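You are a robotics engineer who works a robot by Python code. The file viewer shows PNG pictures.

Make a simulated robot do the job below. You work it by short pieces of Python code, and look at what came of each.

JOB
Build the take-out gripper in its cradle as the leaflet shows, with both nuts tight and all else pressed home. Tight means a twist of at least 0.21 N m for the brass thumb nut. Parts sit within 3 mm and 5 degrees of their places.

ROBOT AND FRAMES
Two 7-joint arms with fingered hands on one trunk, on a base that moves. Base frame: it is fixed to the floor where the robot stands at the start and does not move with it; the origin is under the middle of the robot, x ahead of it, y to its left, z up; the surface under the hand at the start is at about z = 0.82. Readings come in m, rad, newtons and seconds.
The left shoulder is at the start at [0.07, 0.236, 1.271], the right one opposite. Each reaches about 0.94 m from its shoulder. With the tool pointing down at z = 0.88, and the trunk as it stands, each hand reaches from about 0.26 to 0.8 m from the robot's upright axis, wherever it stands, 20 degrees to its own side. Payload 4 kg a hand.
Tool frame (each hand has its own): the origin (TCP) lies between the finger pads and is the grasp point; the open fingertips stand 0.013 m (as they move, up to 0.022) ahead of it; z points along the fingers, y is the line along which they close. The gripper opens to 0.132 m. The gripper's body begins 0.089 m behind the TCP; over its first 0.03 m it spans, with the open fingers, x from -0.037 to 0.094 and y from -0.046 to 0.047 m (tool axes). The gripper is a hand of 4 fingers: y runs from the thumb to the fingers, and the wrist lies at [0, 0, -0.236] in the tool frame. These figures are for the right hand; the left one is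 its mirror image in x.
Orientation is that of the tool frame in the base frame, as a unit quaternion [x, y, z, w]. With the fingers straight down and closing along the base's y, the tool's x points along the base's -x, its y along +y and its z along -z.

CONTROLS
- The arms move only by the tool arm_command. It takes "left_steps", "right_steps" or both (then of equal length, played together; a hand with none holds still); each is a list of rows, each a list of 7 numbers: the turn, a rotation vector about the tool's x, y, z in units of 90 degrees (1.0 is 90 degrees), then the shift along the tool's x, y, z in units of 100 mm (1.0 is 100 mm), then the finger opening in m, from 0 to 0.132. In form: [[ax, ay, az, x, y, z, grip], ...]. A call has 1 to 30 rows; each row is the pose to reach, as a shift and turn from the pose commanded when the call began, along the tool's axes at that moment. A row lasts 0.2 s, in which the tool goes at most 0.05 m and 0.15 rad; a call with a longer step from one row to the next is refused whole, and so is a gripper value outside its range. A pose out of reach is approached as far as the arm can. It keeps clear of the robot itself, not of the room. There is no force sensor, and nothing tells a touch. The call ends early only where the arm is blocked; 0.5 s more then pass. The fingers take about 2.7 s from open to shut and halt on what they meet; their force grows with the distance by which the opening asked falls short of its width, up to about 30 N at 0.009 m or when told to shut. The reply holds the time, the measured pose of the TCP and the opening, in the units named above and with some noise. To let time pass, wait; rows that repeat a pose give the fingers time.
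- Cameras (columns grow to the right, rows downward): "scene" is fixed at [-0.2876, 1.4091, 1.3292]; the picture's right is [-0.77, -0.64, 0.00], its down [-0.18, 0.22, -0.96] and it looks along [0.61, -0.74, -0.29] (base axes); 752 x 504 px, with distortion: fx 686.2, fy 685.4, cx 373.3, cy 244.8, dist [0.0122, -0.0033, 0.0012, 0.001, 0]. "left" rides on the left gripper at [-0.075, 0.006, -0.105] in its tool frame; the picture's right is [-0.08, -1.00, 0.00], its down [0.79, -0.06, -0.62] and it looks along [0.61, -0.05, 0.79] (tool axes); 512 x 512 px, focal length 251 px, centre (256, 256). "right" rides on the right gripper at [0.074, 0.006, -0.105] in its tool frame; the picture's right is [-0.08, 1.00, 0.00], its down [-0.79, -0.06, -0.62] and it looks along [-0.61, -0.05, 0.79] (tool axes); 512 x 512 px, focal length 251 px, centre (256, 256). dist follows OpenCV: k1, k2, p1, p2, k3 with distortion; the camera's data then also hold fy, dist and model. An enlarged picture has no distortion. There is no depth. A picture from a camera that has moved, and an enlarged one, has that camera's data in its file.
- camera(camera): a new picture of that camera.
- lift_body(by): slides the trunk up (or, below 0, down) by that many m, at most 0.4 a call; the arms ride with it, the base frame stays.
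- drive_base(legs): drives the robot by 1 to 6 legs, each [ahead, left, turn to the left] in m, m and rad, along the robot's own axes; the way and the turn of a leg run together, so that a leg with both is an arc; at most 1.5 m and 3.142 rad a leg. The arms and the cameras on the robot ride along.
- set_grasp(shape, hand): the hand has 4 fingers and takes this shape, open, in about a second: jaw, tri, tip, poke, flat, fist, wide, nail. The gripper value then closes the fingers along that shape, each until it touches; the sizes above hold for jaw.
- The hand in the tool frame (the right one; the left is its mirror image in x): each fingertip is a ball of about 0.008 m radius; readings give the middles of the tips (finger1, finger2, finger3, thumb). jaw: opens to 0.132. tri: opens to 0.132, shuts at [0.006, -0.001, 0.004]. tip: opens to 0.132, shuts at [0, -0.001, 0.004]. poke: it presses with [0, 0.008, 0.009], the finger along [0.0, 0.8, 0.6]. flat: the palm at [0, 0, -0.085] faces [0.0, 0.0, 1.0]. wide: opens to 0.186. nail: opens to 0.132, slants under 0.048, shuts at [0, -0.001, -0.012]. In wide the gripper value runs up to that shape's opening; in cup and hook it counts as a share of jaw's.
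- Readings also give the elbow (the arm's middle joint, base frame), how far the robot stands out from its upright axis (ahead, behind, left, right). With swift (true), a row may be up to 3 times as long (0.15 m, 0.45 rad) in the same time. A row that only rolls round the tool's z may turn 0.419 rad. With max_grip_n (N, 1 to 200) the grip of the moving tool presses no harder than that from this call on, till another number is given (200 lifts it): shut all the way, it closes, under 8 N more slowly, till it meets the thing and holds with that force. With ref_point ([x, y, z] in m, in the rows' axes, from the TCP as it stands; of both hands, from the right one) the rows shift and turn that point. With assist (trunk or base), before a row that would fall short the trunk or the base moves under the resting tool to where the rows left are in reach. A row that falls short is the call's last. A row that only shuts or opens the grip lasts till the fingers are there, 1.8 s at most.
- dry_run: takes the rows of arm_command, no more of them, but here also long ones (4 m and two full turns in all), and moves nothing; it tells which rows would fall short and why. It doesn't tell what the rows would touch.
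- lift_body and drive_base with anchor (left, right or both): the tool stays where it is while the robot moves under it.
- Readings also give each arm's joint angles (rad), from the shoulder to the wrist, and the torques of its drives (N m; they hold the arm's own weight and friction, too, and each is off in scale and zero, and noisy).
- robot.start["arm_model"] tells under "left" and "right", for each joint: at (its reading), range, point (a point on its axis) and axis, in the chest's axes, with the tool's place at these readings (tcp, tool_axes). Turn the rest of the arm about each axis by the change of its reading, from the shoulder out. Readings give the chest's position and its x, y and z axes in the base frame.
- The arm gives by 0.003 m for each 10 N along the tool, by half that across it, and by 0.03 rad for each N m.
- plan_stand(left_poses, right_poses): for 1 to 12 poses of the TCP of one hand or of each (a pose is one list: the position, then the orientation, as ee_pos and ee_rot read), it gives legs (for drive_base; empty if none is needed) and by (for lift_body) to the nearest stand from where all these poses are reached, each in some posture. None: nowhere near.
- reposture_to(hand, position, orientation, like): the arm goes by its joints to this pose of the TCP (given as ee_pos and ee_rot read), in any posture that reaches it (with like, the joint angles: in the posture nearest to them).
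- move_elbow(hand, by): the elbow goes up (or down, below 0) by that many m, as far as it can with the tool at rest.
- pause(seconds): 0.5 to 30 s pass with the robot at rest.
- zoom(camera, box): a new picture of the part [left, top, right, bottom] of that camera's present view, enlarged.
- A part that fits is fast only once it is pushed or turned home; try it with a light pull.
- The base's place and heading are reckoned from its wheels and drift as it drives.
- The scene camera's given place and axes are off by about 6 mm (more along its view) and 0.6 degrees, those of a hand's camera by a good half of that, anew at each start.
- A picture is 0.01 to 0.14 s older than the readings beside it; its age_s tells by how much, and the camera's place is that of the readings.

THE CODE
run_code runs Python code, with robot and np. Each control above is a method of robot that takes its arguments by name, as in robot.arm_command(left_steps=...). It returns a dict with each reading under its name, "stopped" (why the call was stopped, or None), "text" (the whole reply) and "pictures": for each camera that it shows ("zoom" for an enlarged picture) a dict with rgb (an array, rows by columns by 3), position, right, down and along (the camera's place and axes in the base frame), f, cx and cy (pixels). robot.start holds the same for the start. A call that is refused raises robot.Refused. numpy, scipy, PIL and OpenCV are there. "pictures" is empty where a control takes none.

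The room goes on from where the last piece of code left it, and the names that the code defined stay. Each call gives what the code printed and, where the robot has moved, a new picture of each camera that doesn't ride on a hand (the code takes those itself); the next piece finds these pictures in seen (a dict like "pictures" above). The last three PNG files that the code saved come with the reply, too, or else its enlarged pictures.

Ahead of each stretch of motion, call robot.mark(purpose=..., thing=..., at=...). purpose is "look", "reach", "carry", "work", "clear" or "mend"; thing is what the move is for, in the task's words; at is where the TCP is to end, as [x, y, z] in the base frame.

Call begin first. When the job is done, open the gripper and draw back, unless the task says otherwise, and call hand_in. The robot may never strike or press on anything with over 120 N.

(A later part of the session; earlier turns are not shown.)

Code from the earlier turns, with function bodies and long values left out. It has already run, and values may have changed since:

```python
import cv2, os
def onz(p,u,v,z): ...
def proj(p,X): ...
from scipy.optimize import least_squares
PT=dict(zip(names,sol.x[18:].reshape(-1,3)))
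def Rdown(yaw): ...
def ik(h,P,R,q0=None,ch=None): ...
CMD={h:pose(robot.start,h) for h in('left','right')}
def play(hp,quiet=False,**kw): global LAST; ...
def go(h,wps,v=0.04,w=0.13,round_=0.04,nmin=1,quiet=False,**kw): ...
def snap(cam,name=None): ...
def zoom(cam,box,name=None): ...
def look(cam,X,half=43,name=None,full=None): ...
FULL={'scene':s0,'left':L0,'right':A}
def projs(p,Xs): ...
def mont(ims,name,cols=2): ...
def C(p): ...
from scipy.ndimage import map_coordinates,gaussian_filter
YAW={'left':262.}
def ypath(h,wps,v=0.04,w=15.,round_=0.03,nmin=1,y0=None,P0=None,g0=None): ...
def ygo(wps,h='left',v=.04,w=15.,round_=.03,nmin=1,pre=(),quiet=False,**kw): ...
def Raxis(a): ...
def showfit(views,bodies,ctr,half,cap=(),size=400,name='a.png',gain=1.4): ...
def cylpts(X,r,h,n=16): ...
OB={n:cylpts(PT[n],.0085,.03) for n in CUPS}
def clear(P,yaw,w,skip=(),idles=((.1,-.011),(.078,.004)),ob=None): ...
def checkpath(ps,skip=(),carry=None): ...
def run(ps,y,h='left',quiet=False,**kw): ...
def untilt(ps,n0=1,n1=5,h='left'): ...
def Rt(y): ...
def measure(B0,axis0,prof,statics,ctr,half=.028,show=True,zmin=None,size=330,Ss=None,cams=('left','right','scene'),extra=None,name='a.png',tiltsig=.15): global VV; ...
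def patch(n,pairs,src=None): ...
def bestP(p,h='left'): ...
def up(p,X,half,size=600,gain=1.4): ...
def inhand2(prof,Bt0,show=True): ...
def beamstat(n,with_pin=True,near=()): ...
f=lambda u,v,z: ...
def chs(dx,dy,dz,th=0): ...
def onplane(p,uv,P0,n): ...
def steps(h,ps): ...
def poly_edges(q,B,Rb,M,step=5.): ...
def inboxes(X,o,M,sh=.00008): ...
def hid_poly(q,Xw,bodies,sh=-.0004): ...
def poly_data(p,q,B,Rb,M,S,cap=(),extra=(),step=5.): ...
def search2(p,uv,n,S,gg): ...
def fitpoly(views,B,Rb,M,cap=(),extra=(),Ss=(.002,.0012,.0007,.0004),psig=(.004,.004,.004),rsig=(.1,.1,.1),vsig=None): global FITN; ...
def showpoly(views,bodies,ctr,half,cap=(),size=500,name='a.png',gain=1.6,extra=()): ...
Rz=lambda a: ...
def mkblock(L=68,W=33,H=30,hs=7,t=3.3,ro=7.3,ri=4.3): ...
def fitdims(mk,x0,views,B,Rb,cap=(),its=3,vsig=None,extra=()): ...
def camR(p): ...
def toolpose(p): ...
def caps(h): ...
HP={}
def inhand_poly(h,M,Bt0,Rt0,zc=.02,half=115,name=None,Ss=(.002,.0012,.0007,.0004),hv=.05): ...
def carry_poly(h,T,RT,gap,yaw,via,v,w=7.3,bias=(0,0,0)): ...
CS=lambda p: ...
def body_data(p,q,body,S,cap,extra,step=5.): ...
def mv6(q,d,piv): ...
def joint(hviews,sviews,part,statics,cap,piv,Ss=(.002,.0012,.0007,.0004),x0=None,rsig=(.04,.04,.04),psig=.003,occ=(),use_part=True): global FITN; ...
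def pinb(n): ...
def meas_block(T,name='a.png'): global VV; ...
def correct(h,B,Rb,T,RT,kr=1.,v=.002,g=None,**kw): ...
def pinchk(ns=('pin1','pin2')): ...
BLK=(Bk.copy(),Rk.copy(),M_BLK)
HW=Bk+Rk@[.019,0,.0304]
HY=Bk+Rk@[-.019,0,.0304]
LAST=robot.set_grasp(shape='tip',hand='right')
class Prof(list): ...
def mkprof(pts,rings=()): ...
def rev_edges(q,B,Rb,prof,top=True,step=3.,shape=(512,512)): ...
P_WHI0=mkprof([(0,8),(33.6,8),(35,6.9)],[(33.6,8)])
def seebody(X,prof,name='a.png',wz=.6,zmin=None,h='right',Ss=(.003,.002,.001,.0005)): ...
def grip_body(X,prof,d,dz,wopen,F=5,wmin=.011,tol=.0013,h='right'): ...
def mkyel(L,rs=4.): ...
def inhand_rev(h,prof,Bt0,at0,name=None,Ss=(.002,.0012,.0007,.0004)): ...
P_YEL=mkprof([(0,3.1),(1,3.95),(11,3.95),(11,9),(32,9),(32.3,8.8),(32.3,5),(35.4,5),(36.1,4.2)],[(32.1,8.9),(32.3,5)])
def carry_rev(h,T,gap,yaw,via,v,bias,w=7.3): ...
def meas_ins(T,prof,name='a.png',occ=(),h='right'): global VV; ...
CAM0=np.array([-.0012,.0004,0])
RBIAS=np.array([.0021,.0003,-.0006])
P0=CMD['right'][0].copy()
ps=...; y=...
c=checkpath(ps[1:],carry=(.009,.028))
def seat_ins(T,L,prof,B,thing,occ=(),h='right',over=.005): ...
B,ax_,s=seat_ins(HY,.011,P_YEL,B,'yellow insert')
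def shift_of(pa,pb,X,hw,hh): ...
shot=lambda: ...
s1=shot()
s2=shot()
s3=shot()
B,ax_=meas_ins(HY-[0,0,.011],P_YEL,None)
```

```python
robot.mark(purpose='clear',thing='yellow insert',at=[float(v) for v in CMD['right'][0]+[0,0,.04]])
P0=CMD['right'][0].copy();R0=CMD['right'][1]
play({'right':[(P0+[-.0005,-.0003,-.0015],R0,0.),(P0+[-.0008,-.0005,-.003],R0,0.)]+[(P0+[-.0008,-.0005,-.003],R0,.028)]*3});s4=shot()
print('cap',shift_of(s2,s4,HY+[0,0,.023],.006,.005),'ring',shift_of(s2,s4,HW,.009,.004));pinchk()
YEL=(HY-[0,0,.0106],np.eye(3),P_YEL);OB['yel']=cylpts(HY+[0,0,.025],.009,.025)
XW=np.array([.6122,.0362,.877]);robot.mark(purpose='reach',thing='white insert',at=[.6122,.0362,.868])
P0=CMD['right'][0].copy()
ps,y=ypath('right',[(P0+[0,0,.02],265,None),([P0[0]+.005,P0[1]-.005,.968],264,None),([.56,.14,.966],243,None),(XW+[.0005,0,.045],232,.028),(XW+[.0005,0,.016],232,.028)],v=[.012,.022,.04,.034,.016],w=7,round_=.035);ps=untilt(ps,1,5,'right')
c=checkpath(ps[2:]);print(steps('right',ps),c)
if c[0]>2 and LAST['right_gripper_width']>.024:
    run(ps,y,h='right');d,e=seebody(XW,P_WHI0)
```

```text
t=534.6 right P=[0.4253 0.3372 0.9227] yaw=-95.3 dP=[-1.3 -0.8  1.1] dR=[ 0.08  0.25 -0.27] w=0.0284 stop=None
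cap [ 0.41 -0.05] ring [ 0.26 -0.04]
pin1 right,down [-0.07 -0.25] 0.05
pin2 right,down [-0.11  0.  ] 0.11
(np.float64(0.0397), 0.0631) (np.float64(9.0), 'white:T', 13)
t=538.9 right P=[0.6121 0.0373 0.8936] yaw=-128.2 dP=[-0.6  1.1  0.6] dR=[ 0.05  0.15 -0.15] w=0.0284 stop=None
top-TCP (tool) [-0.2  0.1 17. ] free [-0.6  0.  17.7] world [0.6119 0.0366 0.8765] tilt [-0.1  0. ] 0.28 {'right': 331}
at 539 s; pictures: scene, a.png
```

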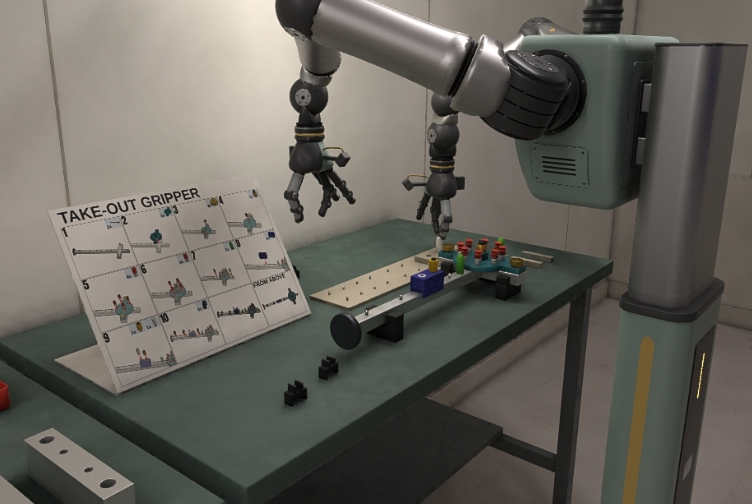

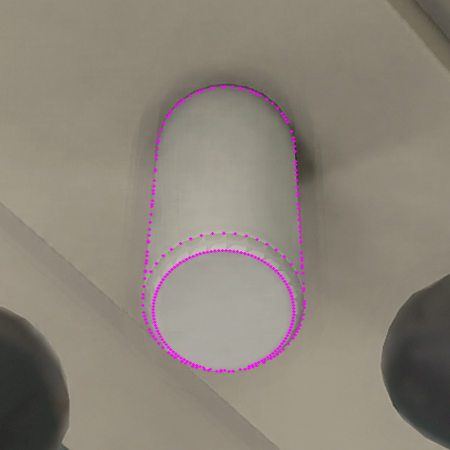

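```python
XW=np.array([.6119,.0366,.8767])
if grip_body(XW,P_WHI0,d,-.012,.028):
    OB.pop('white');robot.mark(purpose='carry',thing='white insert',at=[float(HW[0]),float(HW[1]),.930])
    ygo([(CMD['right'][0]+[0,0,.012],None,None),(CMD['right'][0]+[0,0,.052],None,None)],h='right',v=[.005,.015])
    def mkwhi(L,rs=3.95): return mkprof([(0,rs-.85),(1,rs),(L,rs),(L,8),(L+33.6,8),(L+35,6.9)],[(L+33.6,8)])
    P_WHI=mkwhi(11);p=inhand_rev('right',P_WHI,[-.0003,0,.034],[0,0,-1]);print(np.round(HP['Bt']*1000,1),np.round(np.degrees(HP['at'][:2]),1),HP['s'])
    P,Rm=toolpose(p);cap=caps('right');a=Rm@HP['at'];sh=P+Rm@HP['Bt']+a*.011;pys=look('scene',sh,42)
    for L in(9,10,11,12):
        pr=mkwhi(L);B,Rb,x,V=joint([(p,C(p))],[(pys,CS(pys))],(sh-a*L/1000,Raxis(a),pr),[],cap,P,Ss=(.003,.002,.0012,.0007,.0004),psig=.0003,rsig=(.01,.01,.01));print(L,FITN,np.round(x[:3]*1000,1))
    B,Rb,x,V=joint([(p,C(p))],[(pys,CS(pys))],(sh-a*.011,Raxis(a),P_WHI),[],cap,P,Ss=(.003,.002,.0012,.0007,.0004),psig=.0003,rsig=(.01,.01,.01));showfit(V,[(B,Rb,P_WHI)],B+[0,0,.022],.028,cap,600,'b.png')
```

```text
top-TCP (tool) [ -0.4  -0.8 -12.5] free [ -0.4  -0.8 -12.4] world [0.6115 0.0363 0.8766] tilt [-0.1  0. ] 0.28 {'right': 335}
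gripped 0.0116 [[0.0224, 0.0958, -0.0062], [-0.0005, 0.0128, 0.0052], [-0.0225, 0.0948, -0.006], [-0.0002, -0.0162, 0.003]]
t=543.8 right P=[0.6115 0.0357 0.9177] yaw=-128.2 dP=[-1.  -0.5  1.5] dR=[ 0.    0.   -0.15] w=0.0116 stop=None
[ 0.  -0.8 33.2] [-0.1  1. ] 0.7827950716018677
9 {'rP': (259, 0.79), 'sP': (51, 0.88)} [-2.6 -1.1 -1.8]
10 {'rP': (262, 0.76), 'sP': (52, 0.87)} [-2.5 -1.  -1.8]
11 {'rP': (265, 0.79), 'sP': (56, 0.96)} [-2.5 -1.  -2. ]
12 {'rP': (265, 0.76), 'sP': (60, 0.95)} [-2.3 -1.2 -1.4]
at 544 s; pictures: scene, a.png, b.png
```

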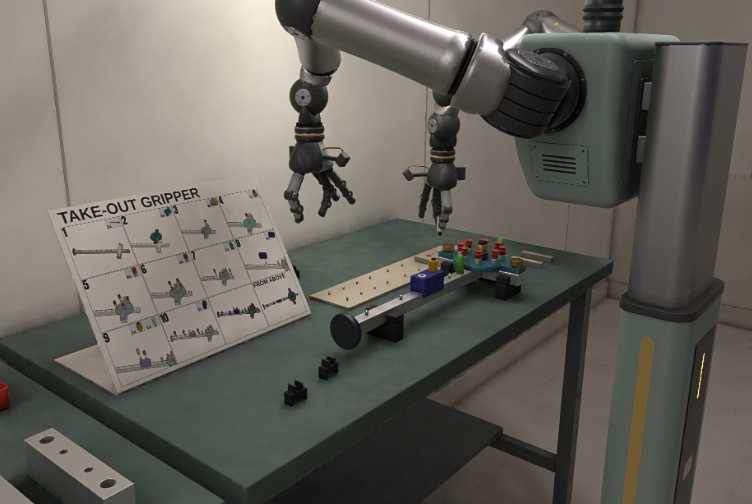

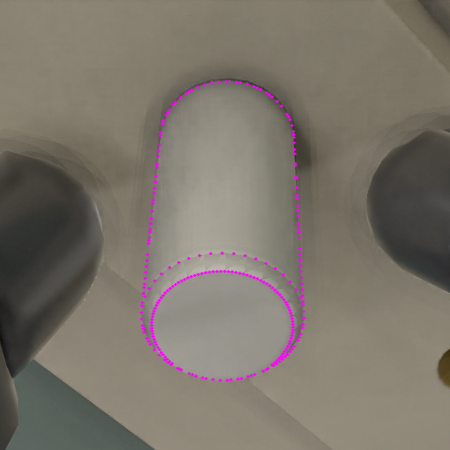

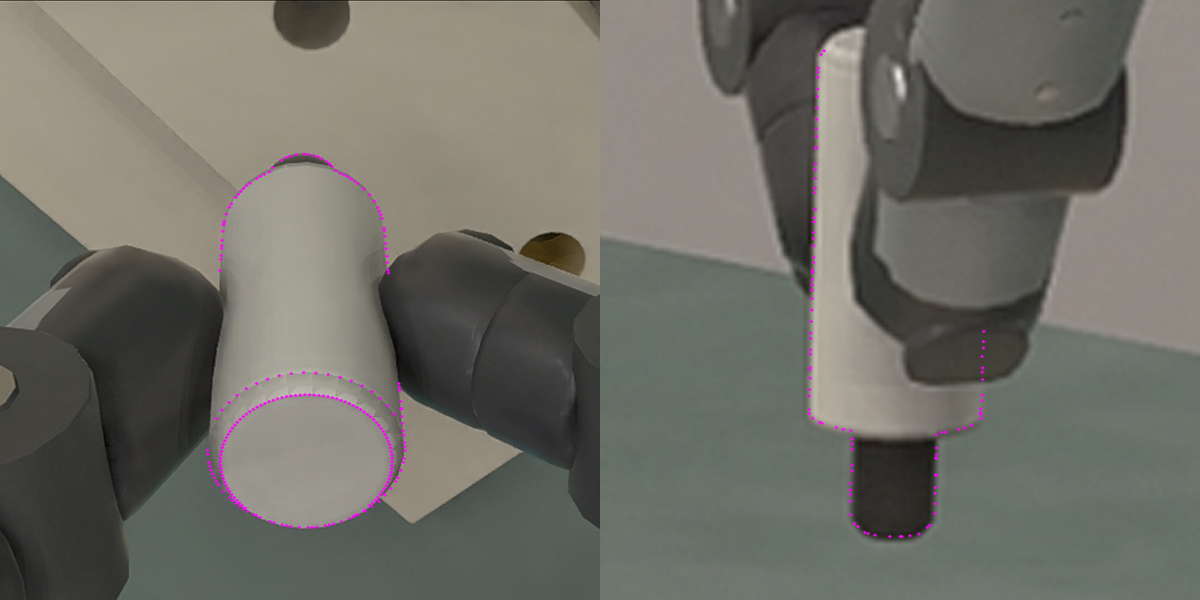

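```python
P_WHI=mkwhi(11.2);HP['Bt']=HP['Bt']+[0,0,.0002]
P0=CMD['right'][0].copy()
ps,y,Pe=carry_rev('right',HW,.0045,265,lambda Pe:[(P0+[-.004,.008,.03],232,None),([.56,.19,.978],245,None),([Pe[0]+.002,Pe[1],.98],265,None)],[.02,.036,.038,.016,.006],RBIAS+[.0003,-.0003,-.0003])
c=checkpath(ps[1:],carry=(.008,.0335));print(c)
if c[0]>2:
    run(ps,y,h='right');B,ax_=meas_ins(HW,P_WHI,occ=[YEL])
```

```text
fix [-0.16 -0.95  0.  ] end [0.428  0.3754 0.944 ] 17 (np.float64(0.0377), 0.0582)
(np.float64(3.9), 'block:part', 15)
t=548.4 right P=[0.4277 0.374  0.944 ] yaw=-94.8 dP=[-0.3 -1.4  0. ] dR=[-0.05 -0.01  0.22] w=0.0115 stop=None
B-T [-0.01 -0.85  3.17] tilt [0.57 0.16] cam [-2.5  0.1 -1.3] [-0.1   0.29  0.07] slip [-0.1 -0.2 -0.2] [ 0.2 -0.8 33.2] {'rP': (269, 0.79), 'rS': (703, 0.88), 'sP': (99, 0.93), 'sS': (432, 0.93)}
at 548 s; pictures: scene, a.png
```

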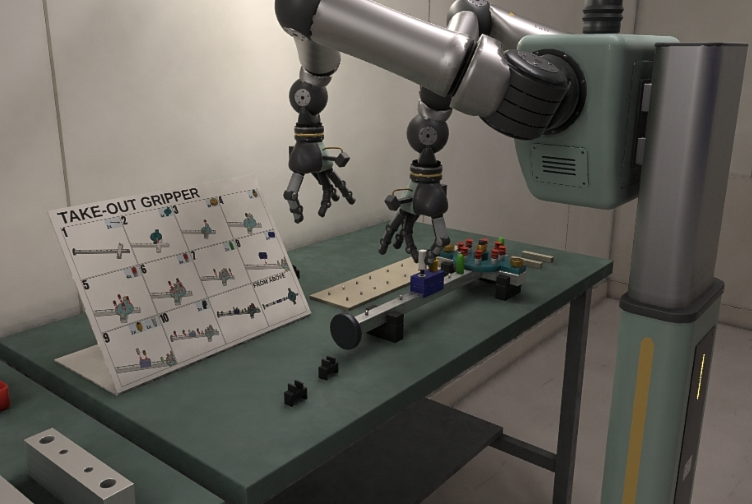

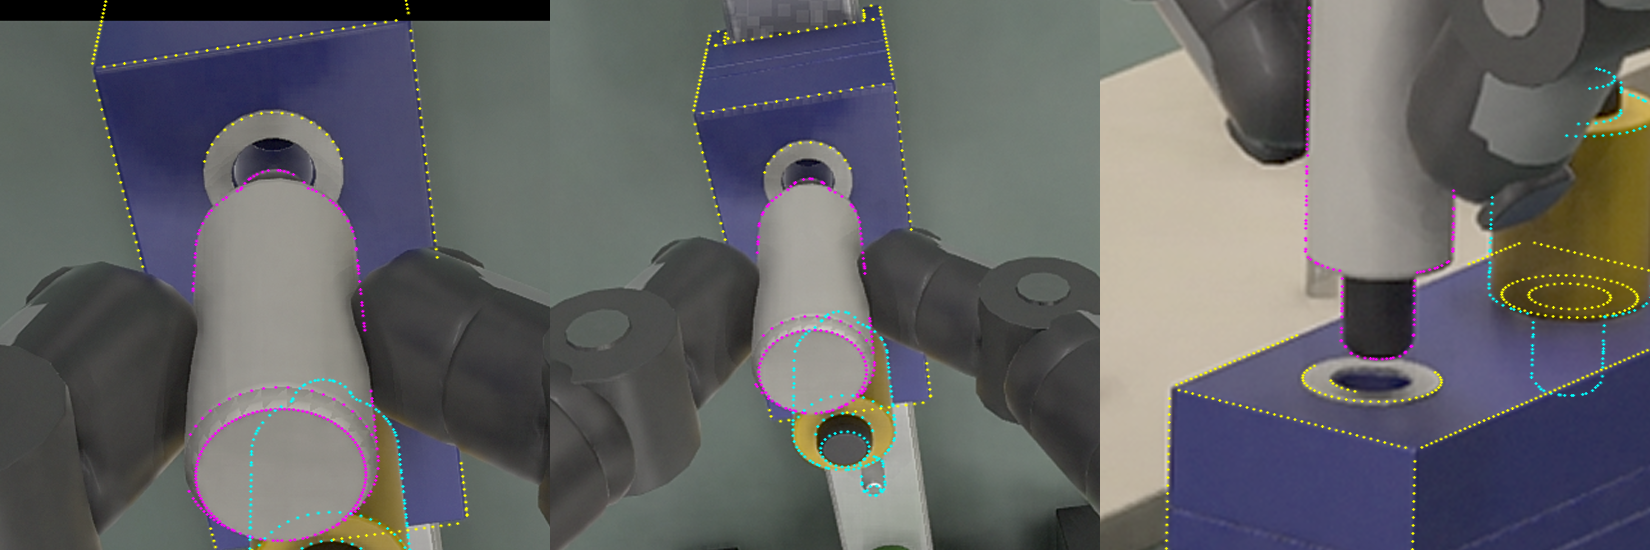

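```python
T=HW;h='right';d=(T-B)*.7;P0=CMD[h][0].copy();R0=CMD[h][1];gap=B[2]-T[2]
play({h:[(P0+[d[0],d[1],z],R0,0.) for z in np.r_[np.linspace(0,-gap+.0008,3)[1:],-gap-.0003,-gap-.0015,-gap-.0028,-gap-.004]]})
B,a=meas_ins(T,P_WHI,occ=[YEL])
if B[2]-T[2]<-.0028 and np.degrees(np.linalg.norm(a[:2]))<4:
    TH=T-[0,0,.0112];robot.mark(purpose='work',thing='white insert',at=[float(v) for v in CMD[h][0]+[0,0,TH[2]-B[2]]])
    go(h,[(CMD[h][0]+[0,0,TH[2]-B[2]-.006],None,None)],v=.002,max_grip_n=20);s1=shot()
    B,a=meas_ins(TH,P_WHI,occ=[YEL]);print(LAST[h+'_joint torques'][:4])
    if B[2]-TH[2]<.001:
        go(h,[(CMD[h][0]+[0,0,.0078],None,None)],v=.002);s2=shot();print(LAST[h+'_joint torques'][:4])
        print('top',shift_of(s1,s2,HW+[.004,.003,.034],.005,.004),'foot',shift_of(s1,s2,HW+[0,0,-.001],.009,.004),'corner',shift_of(s1,s2,BLK[0]+[.016,.034,.028],.005,.005))
        mont([up(s,HW+[0,0,.015],.028,600) for s in(s1,s2)],'b.png',2)
```

```text
t=550.0 right P=[0.4273 0.3747 0.9383] yaw=-94.8 dP=[-0.7 -1.3  1.5] dR=[-0.05 -0.01  0.22] w=0.0115 stop=None
B-T [-0.29  0.16 -2.77] tilt [-0.01  0.12] cam [-1.9  0.4 -0.6] [-0.93  0.28  0.17] slip [-0.   0.  -0.2] [ 0.4 -0.6 33.3] {'rP': (244, 0.83), 'rS': (705, 0.9), 'sP': (92, 0.84), 'sS': (392, 0.93)}
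at 550 s; pictures: scene, a.png
```

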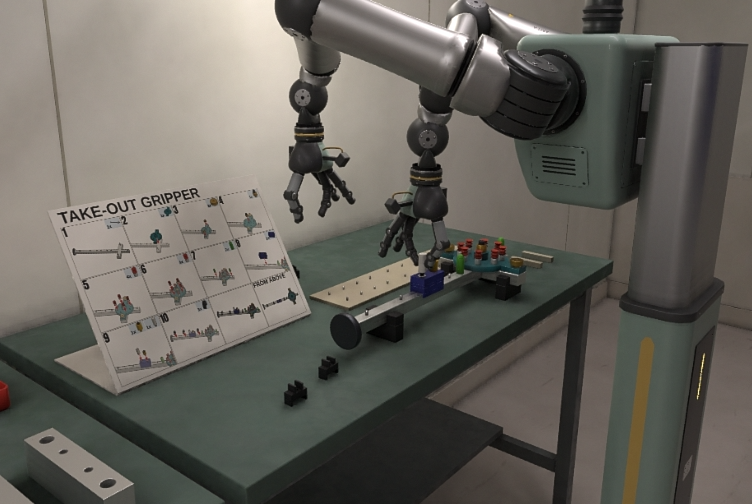

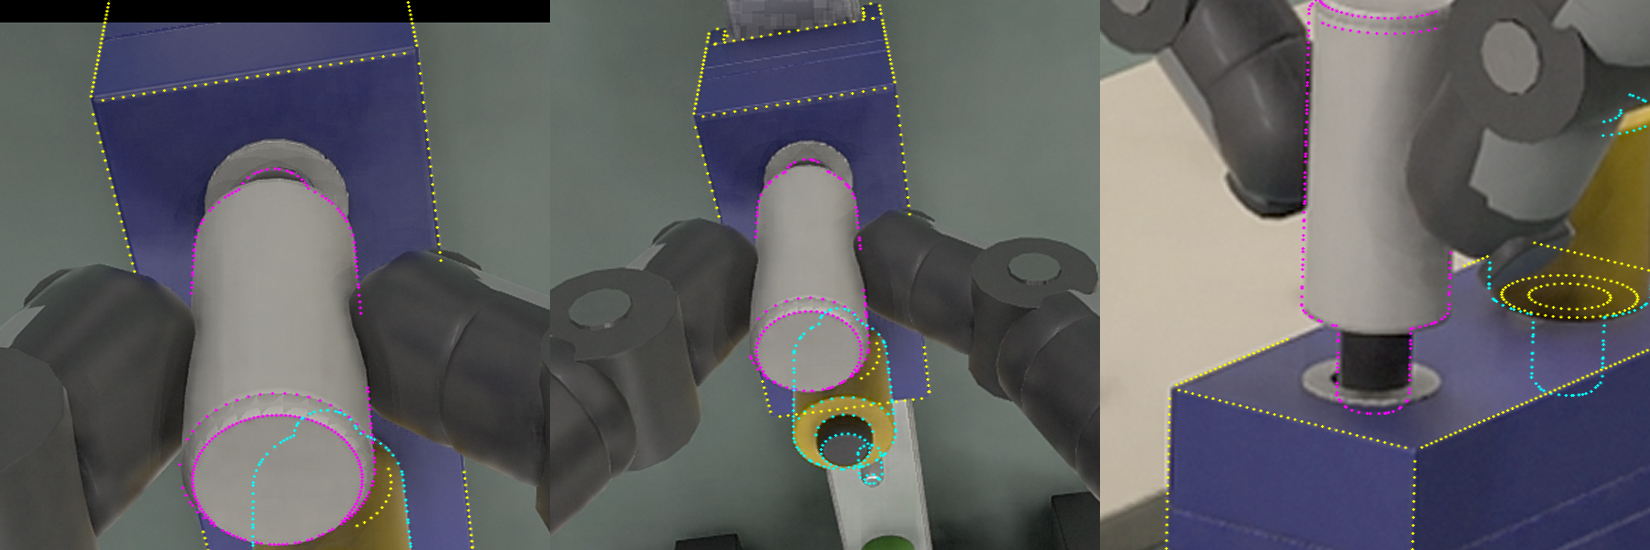

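```python
TH=T-[0,0,.0112];robot.mark(purpose='work',thing='white insert',at=[float(v) for v in CMD[h][0]+[0,0,TH[2]-B[2]]])
go(h,[(CMD[h][0]+[.0003,0,TH[2]-B[2]-.0055],None,None)],v=.002,max_grip_n=20);s1=shot()
B,a=meas_ins(TH,P_WHI,occ=[YEL]);print(LAST[h+'_joint torques'][:4])
if B[2]-TH[2]<.0012:
    go(h,[(CMD[h][0]+[0,0,.0075],None,None)],v=.002);s2=shot();print(LAST[h+'_joint torques'][:4])
    print('top',shift_of(s1,s2,HW+[.004,.003,.034],.005,.004),'foot',shift_of(s1,s2,HW+[0,0,-.001],.009,.004),'corner',shift_of(s1,s2,BLK[0]+[.016,.034,.028],.005,.005))
    mont([up(s,HW+[0,0,.015],.028,600) for s in(s1,s2)],'b.png',2)
```

```text
t=551.8 right P=[0.4274 0.3757 0.9273] yaw=-94.8 dP=[-0.9 -0.3  4.4] dR=[ 0.12 -0.02  0.22] w=0.0108 stop=None
B-T [0.26 0.83 0.13] tilt [0.21 0.43] cam [-1.5  1.3  0.1] [-0.6   0.16  0.07] slip [-0.1 -0.3 -0.4] [ 0.4 -0.5 31.8] {'rP': (242, 0.83), 'rS': (676, 0.94), 'sP': (78, 0.83), 'sS': (381, 0.92)}
[10.42, 2.24, 2.91, -0.92]
t=553.2 right P=[0.4274 0.3767 0.9298] yaw=-94.8 dP=[-0.9  0.7 -0.6] dR=[-0.05 -0.01  0.22] w=0.0103 stop=None
[13.62, 1.82, 6.91, -1.43]
top [0.56 0.69] foot [0.39 0.16] corner [-0.01  0.03]
at 553 s; pictures: scene, a.png, b.png
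```

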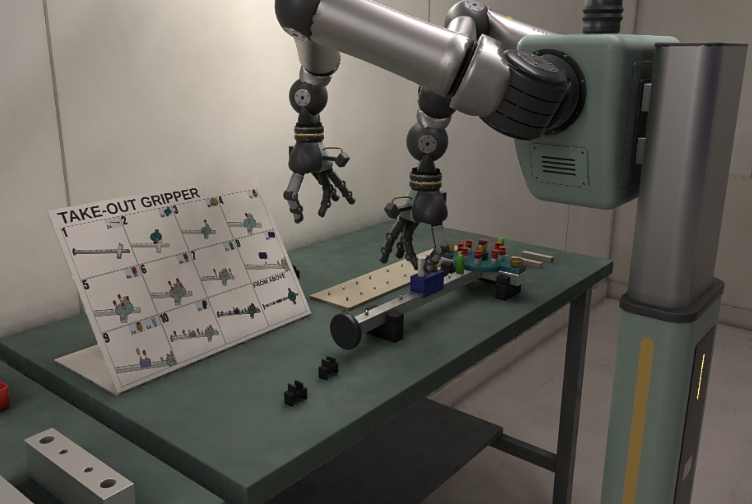

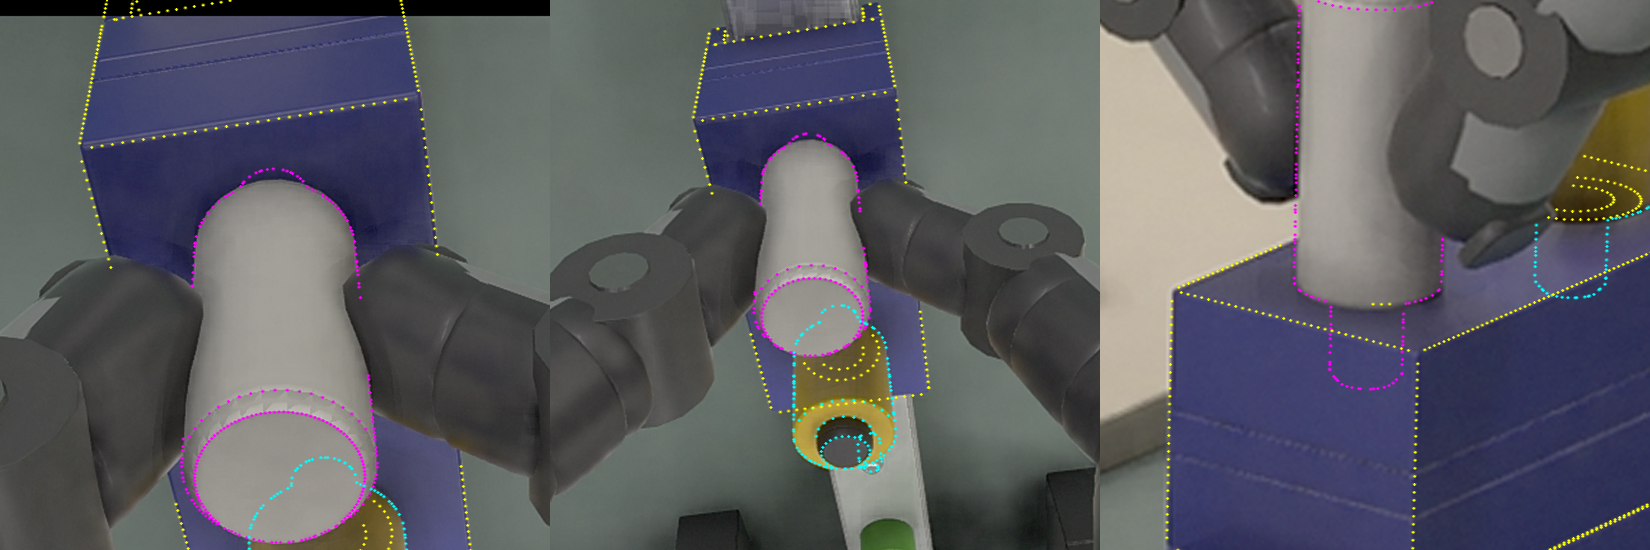

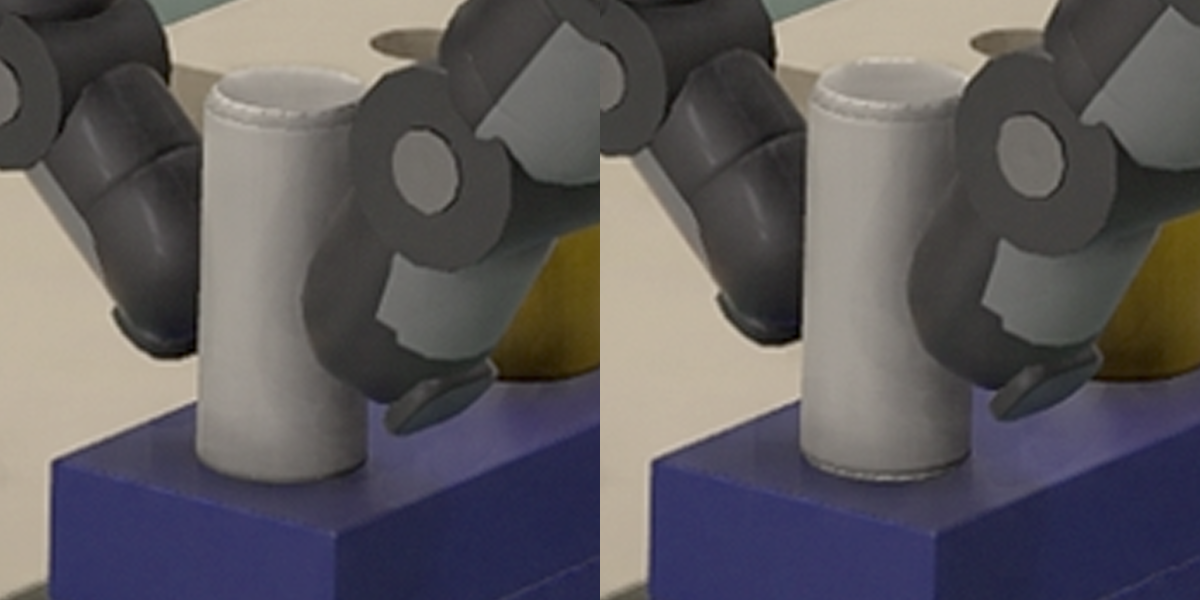

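```python
go(h,[(CMD[h][0]+[-.0002,-.0005,-.0108],None,None)],v=.0025,max_grip_n=25);s3=shot();print(LAST[h+'_joint torques'][:4])
print('vs first press: top',shift_of(s1,s3,HW+[.004,.003,.034],.005,.004),'corner',shift_of(s1,s3,BLK[0]+[.016,.034,.028],.005,.005))
B,a=meas_ins(TH,P_WHI,None,occ=[YEL])
go(h,[(CMD[h][0]+[0,0,.0104],None,None)],v=.0025);s4=shot();print(LAST[h+'_joint torques'][:4])
print('top',shift_of(s3,s4,HW+[.004,.003,.034],.005,.004),'foot',shift_of(s3,s4,HW+[0,0,-.001],.009,.004),'corner',shift_of(s3,s4,BLK[0]+[.016,.034,.028],.005,.005))
B,a=meas_ins(TH,P_WHI,None,occ=[YEL])
mont([up(s,HW+[0,0,.015],.028,600) for s in(s3,s4)],'b.png',2)
```

```text
t=554.5 right P=[0.4261 0.3757 0.9287] yaw=-94.8 dP=[-2.   0.2  9.1] dR=[ 0.27 -0.19  0.22] w=0.0111 stop=None
[8.27, -0.51, 0.73, 0.28]
vs first press: top [0.21 0.49] corner [-0.09 -0.01]
B-T [0.03 0.67 0.61] tilt [0.24 0.2 ] cam [-1.8  1.  -0.1] [-0.58  0.23  0.14] slip [-0.1 -0.4 -0.7] [ 0.5 -0.2 30.7] {'rP': (229, 0.86), 'rS': (676, 0.93), 'sP': (72, 0.86), 'sS': (378, 0.93)}
t=556.0 right P=[0.4263 0.3737 0.9297] yaw=-94.8 dP=[-1.8 -1.8 -0.3] dR=[ 0.12 -0.02  0.22] w=0.0105 stop=None
[13.55, 2.66, 7.87, -0.96]
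top [0.35 0.86] foot [-0.02  1.34] corner [-0.03  1.19]
B-T [0.2  0.41 0.85] tilt [ 0.43 -0.63] cam [-1.5  0.5 -1.9] [-0.36 -0.3   0.01] slip [-0.1 -0.   0. ] [ 1.  -0.8 32.2] {'rP': (236, 0.85), 'rS': (692, 0.77), 'sP': (76, 0.84), 'sS': (379, 0.84)}
at 556 s; pictures: scene, b.png
```

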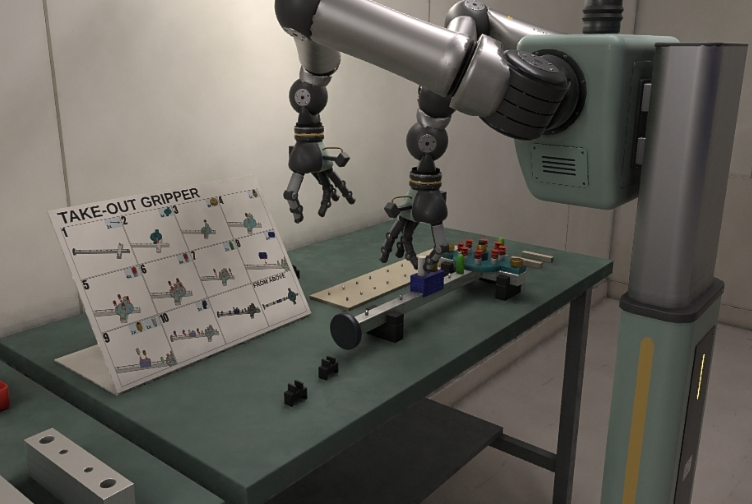

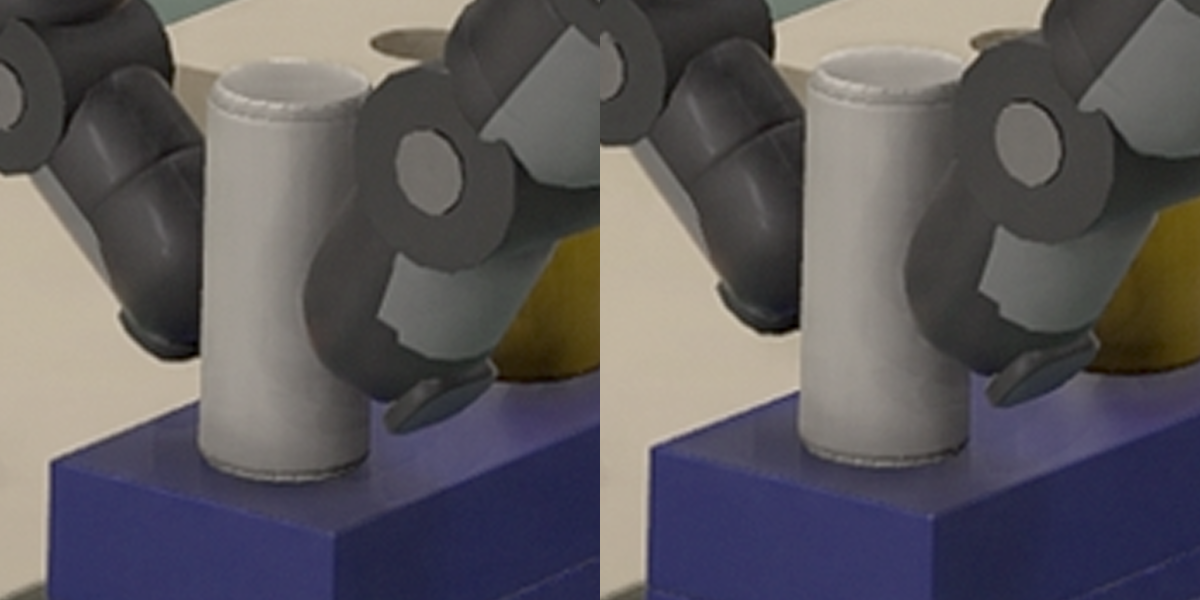

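```python
robot.mark(purpose='clear',thing='white insert',at=[.52,-.02,1.0])
P0=CMD['right'][0].copy();R0=CMD['right'][1]
play({'right':[(P0+[-.0003,0,-.0015],R0,0.),(P0+[-.0005,0,-.003],R0,0.)]+[(P0+[-.0005,0,-.003],R0,.028)]*3});pinchk()
WHI=(HW-[0,0,.0107],np.eye(3),P_WHI);OB['whi']=cylpts(HW+[0,0,.0355],.008,.035)
FULL['left']=snap('left');pc1=zoom('scene',[265,373,325,413]);pc2=zoom('scene',[298,347,358,387]);pc3=look('left',np.array([.79,.385,.835]),43);pc3s=zoom('scene',[270,255,330,295])
def bright(p,g=2.2,k=1.5):
    return cv2.resize(np.clip(255*(p['rgb']/255.*1.5)**(1/g),0,255).astype(np.uint8),None,fx=k,fy=k,interpolation=cv2.INTER_CUBIC)
mont([bright(pc1,k=2)[100:900,350:1150],bright(pc3,k=3.5)[500:1300,400:1200]],'a.png',2)
```

```text
t=558.0 right P=[0.427  0.375  0.9278] yaw=-94.8 dP=[-0.6 -0.5  0.8] dR=[ 0.12 -0.02  0.22] w=0.0286 stop=None
pin1 right,down [-0.08 -0.27] 0.1
pin2 right,down [-0.11 -0.04] 0.14
at 558 s; pictures: scene, a.png
```

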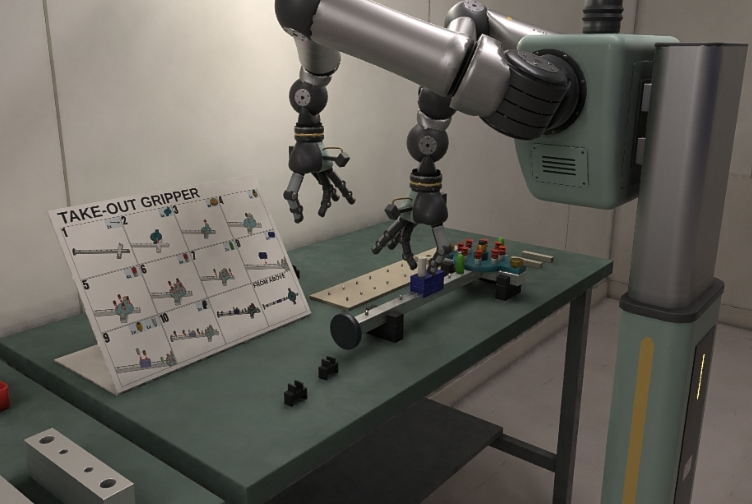

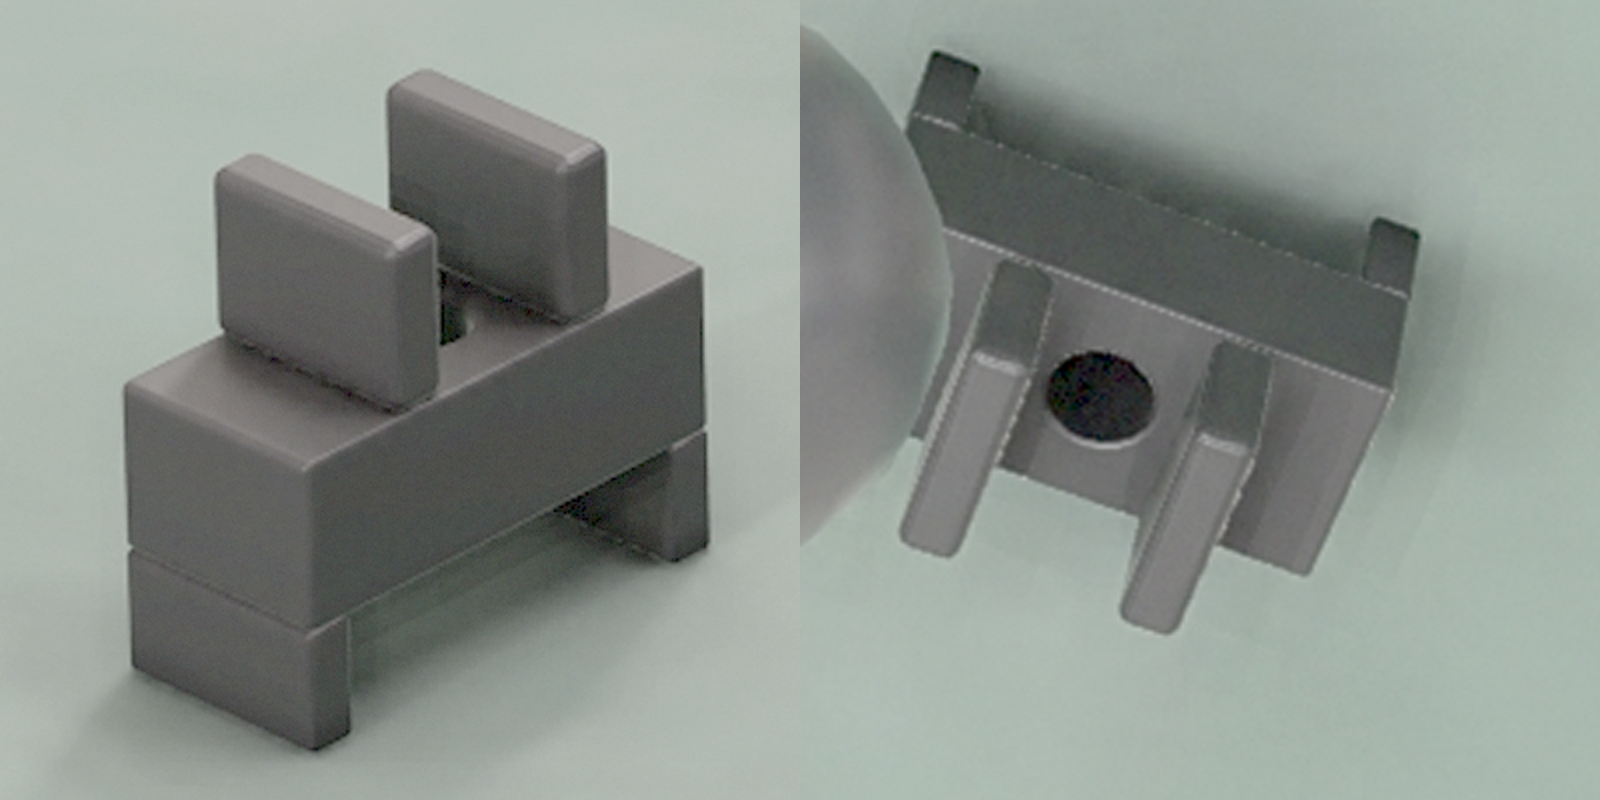

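```python
cv_=lambda x,y:((x+350)/2,(y+100)/2);q=C(pc1)
n_,l_,r_=[onz(q,*cv_(*u),.82) for u in((316,752),(130,667),(710,546))];print(n_,l_,r_,np.linalg.norm(l_-n_),np.linalg.norm(r_-n_),np.degrees(np.arctan2(*(r_-n_)[1::-1])),np.degrees(np.arctan2(*(l_-n_)[1::-1])))
zs=np.linspace(.82,.86,81);vv=np.array([proj(q,np.r_[n_[:2],z])[1] for z in zs]);print([round((np.interp(-cv_(0,y)[1],-vv,zs)-.82)*1000,1) for y in(630,468)])
def mkclip(L=33,W=14,H=10,hs=7,t=3.2,ti=5.5,tt=3.2,th=10,tw=13.6,rh=3.3):
    return dict(boxes=[((-L/2,-W/2,0),(L/2,W/2,H)),((-L/2,-W/2,-hs),(-L/2+t,W/2,.2)),((L/2-t,-W/2,-hs),(L/2,W/2,.2)),((ti,-tw/2,H-.2),(ti+tt,tw/2,H+th)),((-ti-tt,-tw/2,H-.2),(-ti,tw/2,H+th))],circles=[((0,0,H),rh)],g=(.006,.025))
c1=(l_+r_)/2+[0,0,.007];a1=np.degrees(np.arctan2(*(r_-n_)[1::-1]))
x,B1,R1,V=fitdims(mkclip,[np.linalg.norm(r_-n_)*1000,np.linalg.norm(l_-n_)*1000,10,7,3.2,5.5,3.2,10,13.6,3.3],[(pc1,C(pc1))],c1,Rz(a1),its=4)
showpoly(V,[(B1,R1,mkclip(*x))],B1+[0,0,.006],.024,size=750,gain=2.2);None
```

```text
[0.372  0.7811 0.82  ] [0.3876 0.7811 0.82  ] [0.3714 0.7488 0.82  ] 0.015617503244938597 0.032352427247724254 -91.10787109849659 0.03813052391358508
[np.float64(8.0), np.float64(18.5)]
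[32.35 15.62 10.6   7.6   2.6   6.1   3.8  10.   13.    3.3 ] [0.3745 0.7699 0.8315] -90.09 [0.48]
[32.35 15.62 10.6   7.6   2.9   6.1   3.8   9.7  12.4   3.3 ] [0.3734 0.771  0.8324] -90.32 [0.74]
[32.35 15.62 10.6   7.6   2.9   6.1   4.1   9.7  11.8   3.3 ] [0.3717 0.7726 0.8337] -90.5 [0.72]
[32.35 15.62 10.6   7.6   2.9   6.1   4.1   9.7  11.8   3.3 ] [0.3721 0.7722 0.8334] -90.6 [0.73]
at 558 s; pictures: a.png
```

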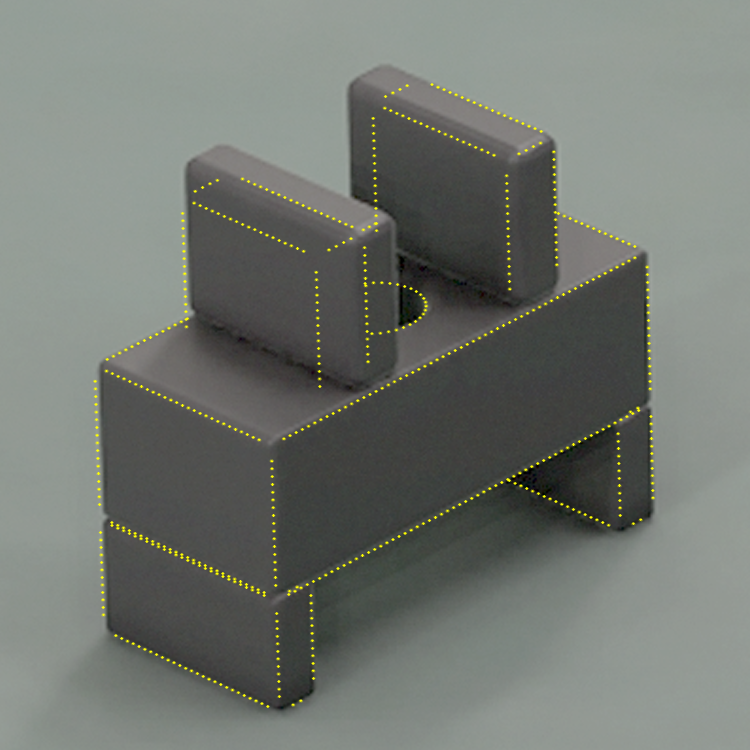

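```python
def fitdims2(mk,x0,items,its=3,free=None,cap=()):
    x=np.array(x0,float);items=[list(i) for i in items]
    for it in range(its):
        for i in items:
            p,B,Rb=i;B=np.r_[B[:2],.8203+x[3]/1000];i[1],i[2],sc=fitpoly([(p,C(p))],B,Rb,mk(*x),cap,Ss=(.002,.0012,.0007,.0004) if it==0 else(.0005,.0004),psig=(.004,.004,.0001),rsig=(.001,.001,.1));print(np.round(i[1],4),round(np.degrees(np.arctan2(i[2][1,0],i[2][0,0])),2),sc,end=' | ')
        for k in free or range(len(x)):
            c=[]
            for dlt in(-.4,-.2,0,.2,.4):
                y=x.copy();y[k]+=dlt;s=0
                for p,B,Rb in items:
                    q=C(p);X,N,tg,w,pxm=poly_data(p,q,B,Rb,mk(*y),.0005,cap);r=((projs(q,X@Rb.T+B)-tg)*N).sum(1)/pxm*1000;s+=np.mean(w*np.exp(-.5*(r/.18)**2))
                c.append(s)
            x[k]+=(-.4,-.2,0,.2,.4)[int(np.argmax(c))]
        print(np.round(x,2))
    return x,items
q3=C(pc3);h3=onz(q3,(1100-800+400)/3.5,(400+500)/3.5,.8385);e1=onz(q3,(945-800+400)/3.5,(228+500)/3.5,.8385);e2=onz(q3,(1392-800+400)/3.5,(388+500)/3.5,.8385);a3=np.degrees(np.arctan2(*(e1-e2)[1::-1]));print(h3,a3)
q2=C(pc2);FULL['left']=snap('left')
c2=onz(q2,*((np.array([1228-752,180])*100/752+[265,345]-[298,347])*752/60),.8385);print(c2)
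x,items=fitdims2(mkclip,[32.4,15.4,10.5,7.7,3,5.3,3.2,10.2,14.6,3.3],[(pc1,c1,Rz(-90.6)),(pc3,h3,Rz(a3))],cap=caps('left'))
M_CLIP=mkclip(*x)
mont([showpoly([(p,C(p))],[(B,Rb,M_CLIP)],B+[0,0,.006],.024,size=700,gain=2.2,name=None)[0] for p,B,Rb in items],'a.png',2)
```

```text
[0.7889 0.3733 0.8385] -109.55383942125634
[0.3889 0.6828 0.8385]
[0.3792 0.7652 0.8282] -90.92 [0.63] | [0.7885 0.3735 0.8281] -109.75 [0.75] | [32.6 15.6 10.7  7.9  3.   5.5  3.4 10.4 15.   3.3]
[0.379  0.7654 0.8282] -90.61 [0.69] | [0.7883 0.3735 0.8282] -110.08 [0.82] | [32.6 15.6 10.7  7.9  3.2  5.3  3.6 10.8 15.   3.3]
[0.379  0.7654 0.8282] -90.58 [0.8] | [0.7883 0.3734 0.8282] -110.04 [0.88] | [32.6 15.6 10.7  7.9  3.2  5.1  3.8 10.8 15.   3.3]
at 558 s; pictures: a.png
```

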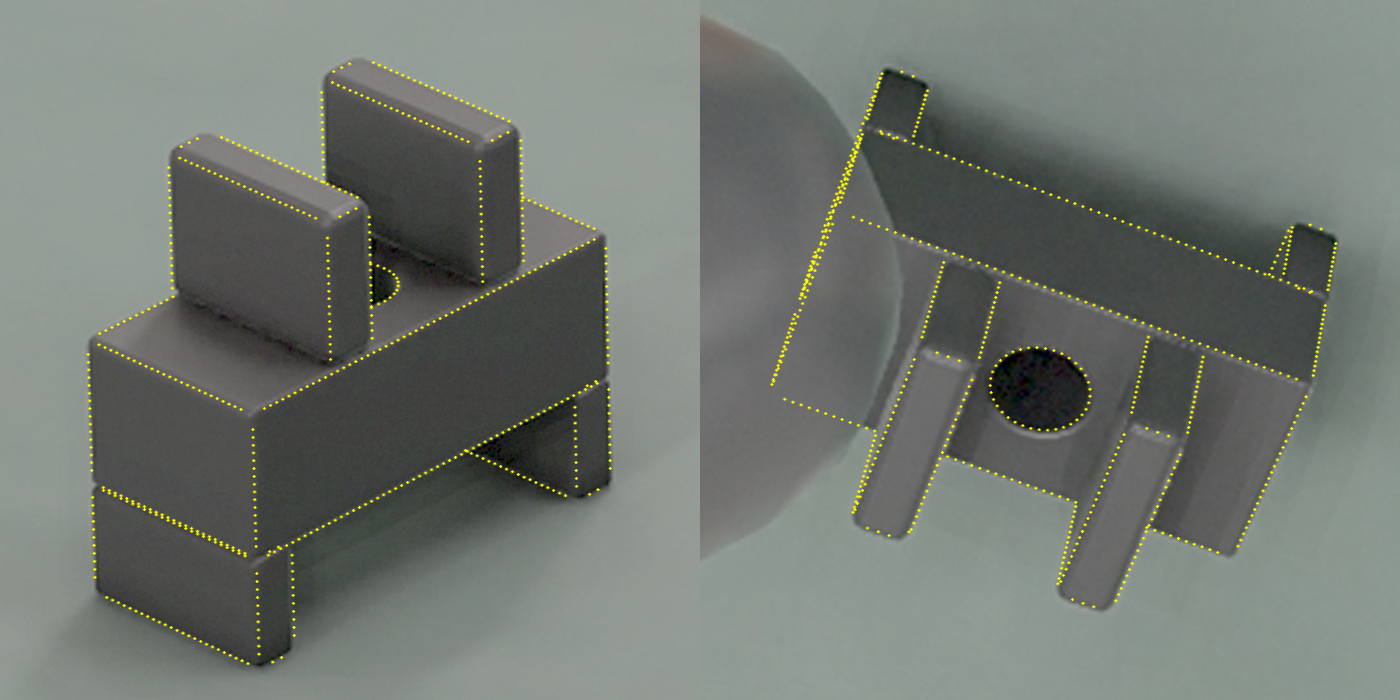

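```python
M_CLIP=mkclip(32.6,15.6,10.7,7.9,3.1,5.1,3.8,10.8,15,3.3)
B2,R2,sc=fitpoly([(pc2,C(pc2))],np.r_[c2[:2],.8282],Rz(-90),M_CLIP,Ss=(.004,.003,.002,.0012,.0007,.0004),psig=(.006,.006,.0001),rsig=(.001,.001,.15));print(B2,np.degrees(np.arctan2(R2[1,0],R2[0,0])),sc)
CL={'k1':(items[0][1],items[0][2]),'k2':(B2,R2),'k3':(items[1][1],items[1][2])}
def polypts(B,Rb,M): return np.concatenate([np.mgrid[lo[0]:hi[0]:complex(0,max(2,(hi[0]-lo[0])//2.5+1)),lo[1]:hi[1]:6j,lo[2]:hi[2]:4j].reshape(3,-1).T/1000 for lo,hi in M['boxes']])@Rb.T+B
for k,(B,Rb) in CL.items(): OB[k]=polypts(B,Rb,M_CLIP)
for n in('flange','cradle'): print(n,OB[n].min(0),OB[n].max(0))
showpoly([(pc2,C(pc2))],[(B2,R2,M_CLIP)],B2+[0,0,.006],.026,size=500,gain=2.2)
for k,ys in(('k3',(160,)),('k1',(0,8,180,186)),('k2',(0,8,180))): print(k,[(y,clear(CL[k][0]+[0,0,.009],y,.045,skip=[k]+(['k1'] if k=='k2' else []))) for y in ys])
for n in('pin5','pin2','pin1'): print(n,clear(PT[n],90,.04,skip=[n]))
def chain(h,seq,ch):
    q=np.array(LAST[h+'_joint angles']);P,y=CMD[h][0],YAW[h]
    for n,P1,y1 in seq:
        for s in np.linspace(0,1,5)[1:]: q,ep,er=ik(h,P+(np.array(P1)-P)*s,Rdown(y+(y1-y)*s),q,ch)
        P,y=np.array(P1),y1;print('   ',n,y,np.round(q,2),ep,er)
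seq=[('pin5hi',[.425,.2765,.945],90),('pin5',[.425,.2765,.885],90),('over',[.42,.42,.98],60),('k1',[.379,.765,.837],0),('pin2hi',[.425,.4415,.94],90),('k2',[.389,.683,.837],0),('pin1',[.425,.5415,.885],90)]
for st in((.025,.295,0),(.025,.225,0),(.125,.225,.11)): print(st);chain('left',seq,chs(*st))
```

```text
[0.3878 0.6838 0.8281] -83.49993635040106 [0.36]
flange [0.3908 0.58   0.864 ] [0.4628 0.592  0.8999]
cradle [0.35  0.085 0.869] [0.501 0.504 0.869]
k3 [(160, (1000, ''))]
k1 [(0, (np.float64(17.7), 'k2:T')), (8, (np.float64(17.5), 'k2:T')), (180, (np.float64(-1.4), 'k2:I')), (186, (np.float64(6.2), 'k2:I'))]
k2 [(0, (np.float64(25.9), 'flange:T')), (8, (np.float64(25.8), 'flange:T')), (180, (np.float64(7.8), 'beam:I'))]
pin5 (np.float64(8.6), 'beam:F')
pin2 (np.float64(8.2), 'beam:F')
pin1 (np.float64(8.0), 'beam:F')
(0.025, 0.295, 0)
    pin5hi 90 [ 2.02  0.06 -2.07  1.99 -0.97  0.24  0.32] 0.0 0.0
    pin5 90 [ 1.91  0.02 -2.15  1.94 -0.92  0.13  0.29] 0.0 0.0
    over 60 [ 2.23  0.44 -2.25  2.28 -0.92  0.24 -0.38] 0.0 0.0
    k1 0 [ 2.12  1.5  -2.55  2.   -1.17 -0.14 -2.68] 0.0 0.0
    pin2hi 90 [ 1.94  0.59 -2.06  2.24 -1.17  0.08  0.02] 0.0 0.0
    k2 0 [ 2.    1.27 -2.5   2.14 -1.06 -0.16 -2.38] 0.0 0.0
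    pin1 90 [ 1.88  0.87 -2.22  2.22 -1.13 -0.07 -0.3 ] 0.0 0.0
(0.025, 0.225, 0)
    pin5hi 90 [ 2.04  0.25 -2.12  2.13 -0.98  0.18  0.23] 0.0 0.0
    pin5 90 [ 1.92  0.21 -2.2   2.08 -0.93  0.05  0.2 ] 0.0 0.0
    over 60 [ 2.28  0.65 -2.34  2.33 -0.99  0.21 -0.57] 0.0 0.0
    k1 0 [ 2.19  1.6  -2.55  1.82 -1.23 -0.1  -2.93] 0.0 0.0
    pin2hi 90 [ 2.01  0.8  -2.17  2.28 -1.17  0.07 -0.17] 0.0 0.0
    k2 0 [ 2.07  1.44 -2.52  2.01 -1.13 -0.12 -2.63] 0.0 0.0
    pin1 90 [ 1.95  1.07 -2.3   2.18 -1.15 -0.06 -0.54] 0.0 0.0
(0.125, 0.225, 0.11)
    pin5hi 90 [ 1.75  0.13 -2.2   2.26 -0.97 -0.22  0.43] 0.0 0.0
    pin5 90 [ 1.61  0.1  -2.3   2.13 -0.91 -0.32  0.34] 0.0 0.0
    over 60 [ 1.43  0.84 -1.79  2.49 -1.45 -0.3  -0.45] 1.3 0.4
    k1 0 [ 0.21  1.64 -1.12  1.85 -0.67 -0.15 -2.98] 0.0 0.0
    pin2hi 90 [ 1.22  0.94 -1.7   2.41 -1.45 -0.44 -0.12] 0.0 0.0
    k2 0 [ 1.03  1.55 -1.88  2.01 -0.78 -0.34 -2.82] 0.0 0.0
    pin1 90 [ 1.11  1.26 -1.76  2.25 -1.14 -0.49 -0.68] 0.0 0.0
at 558 s; pictures: a.png
```

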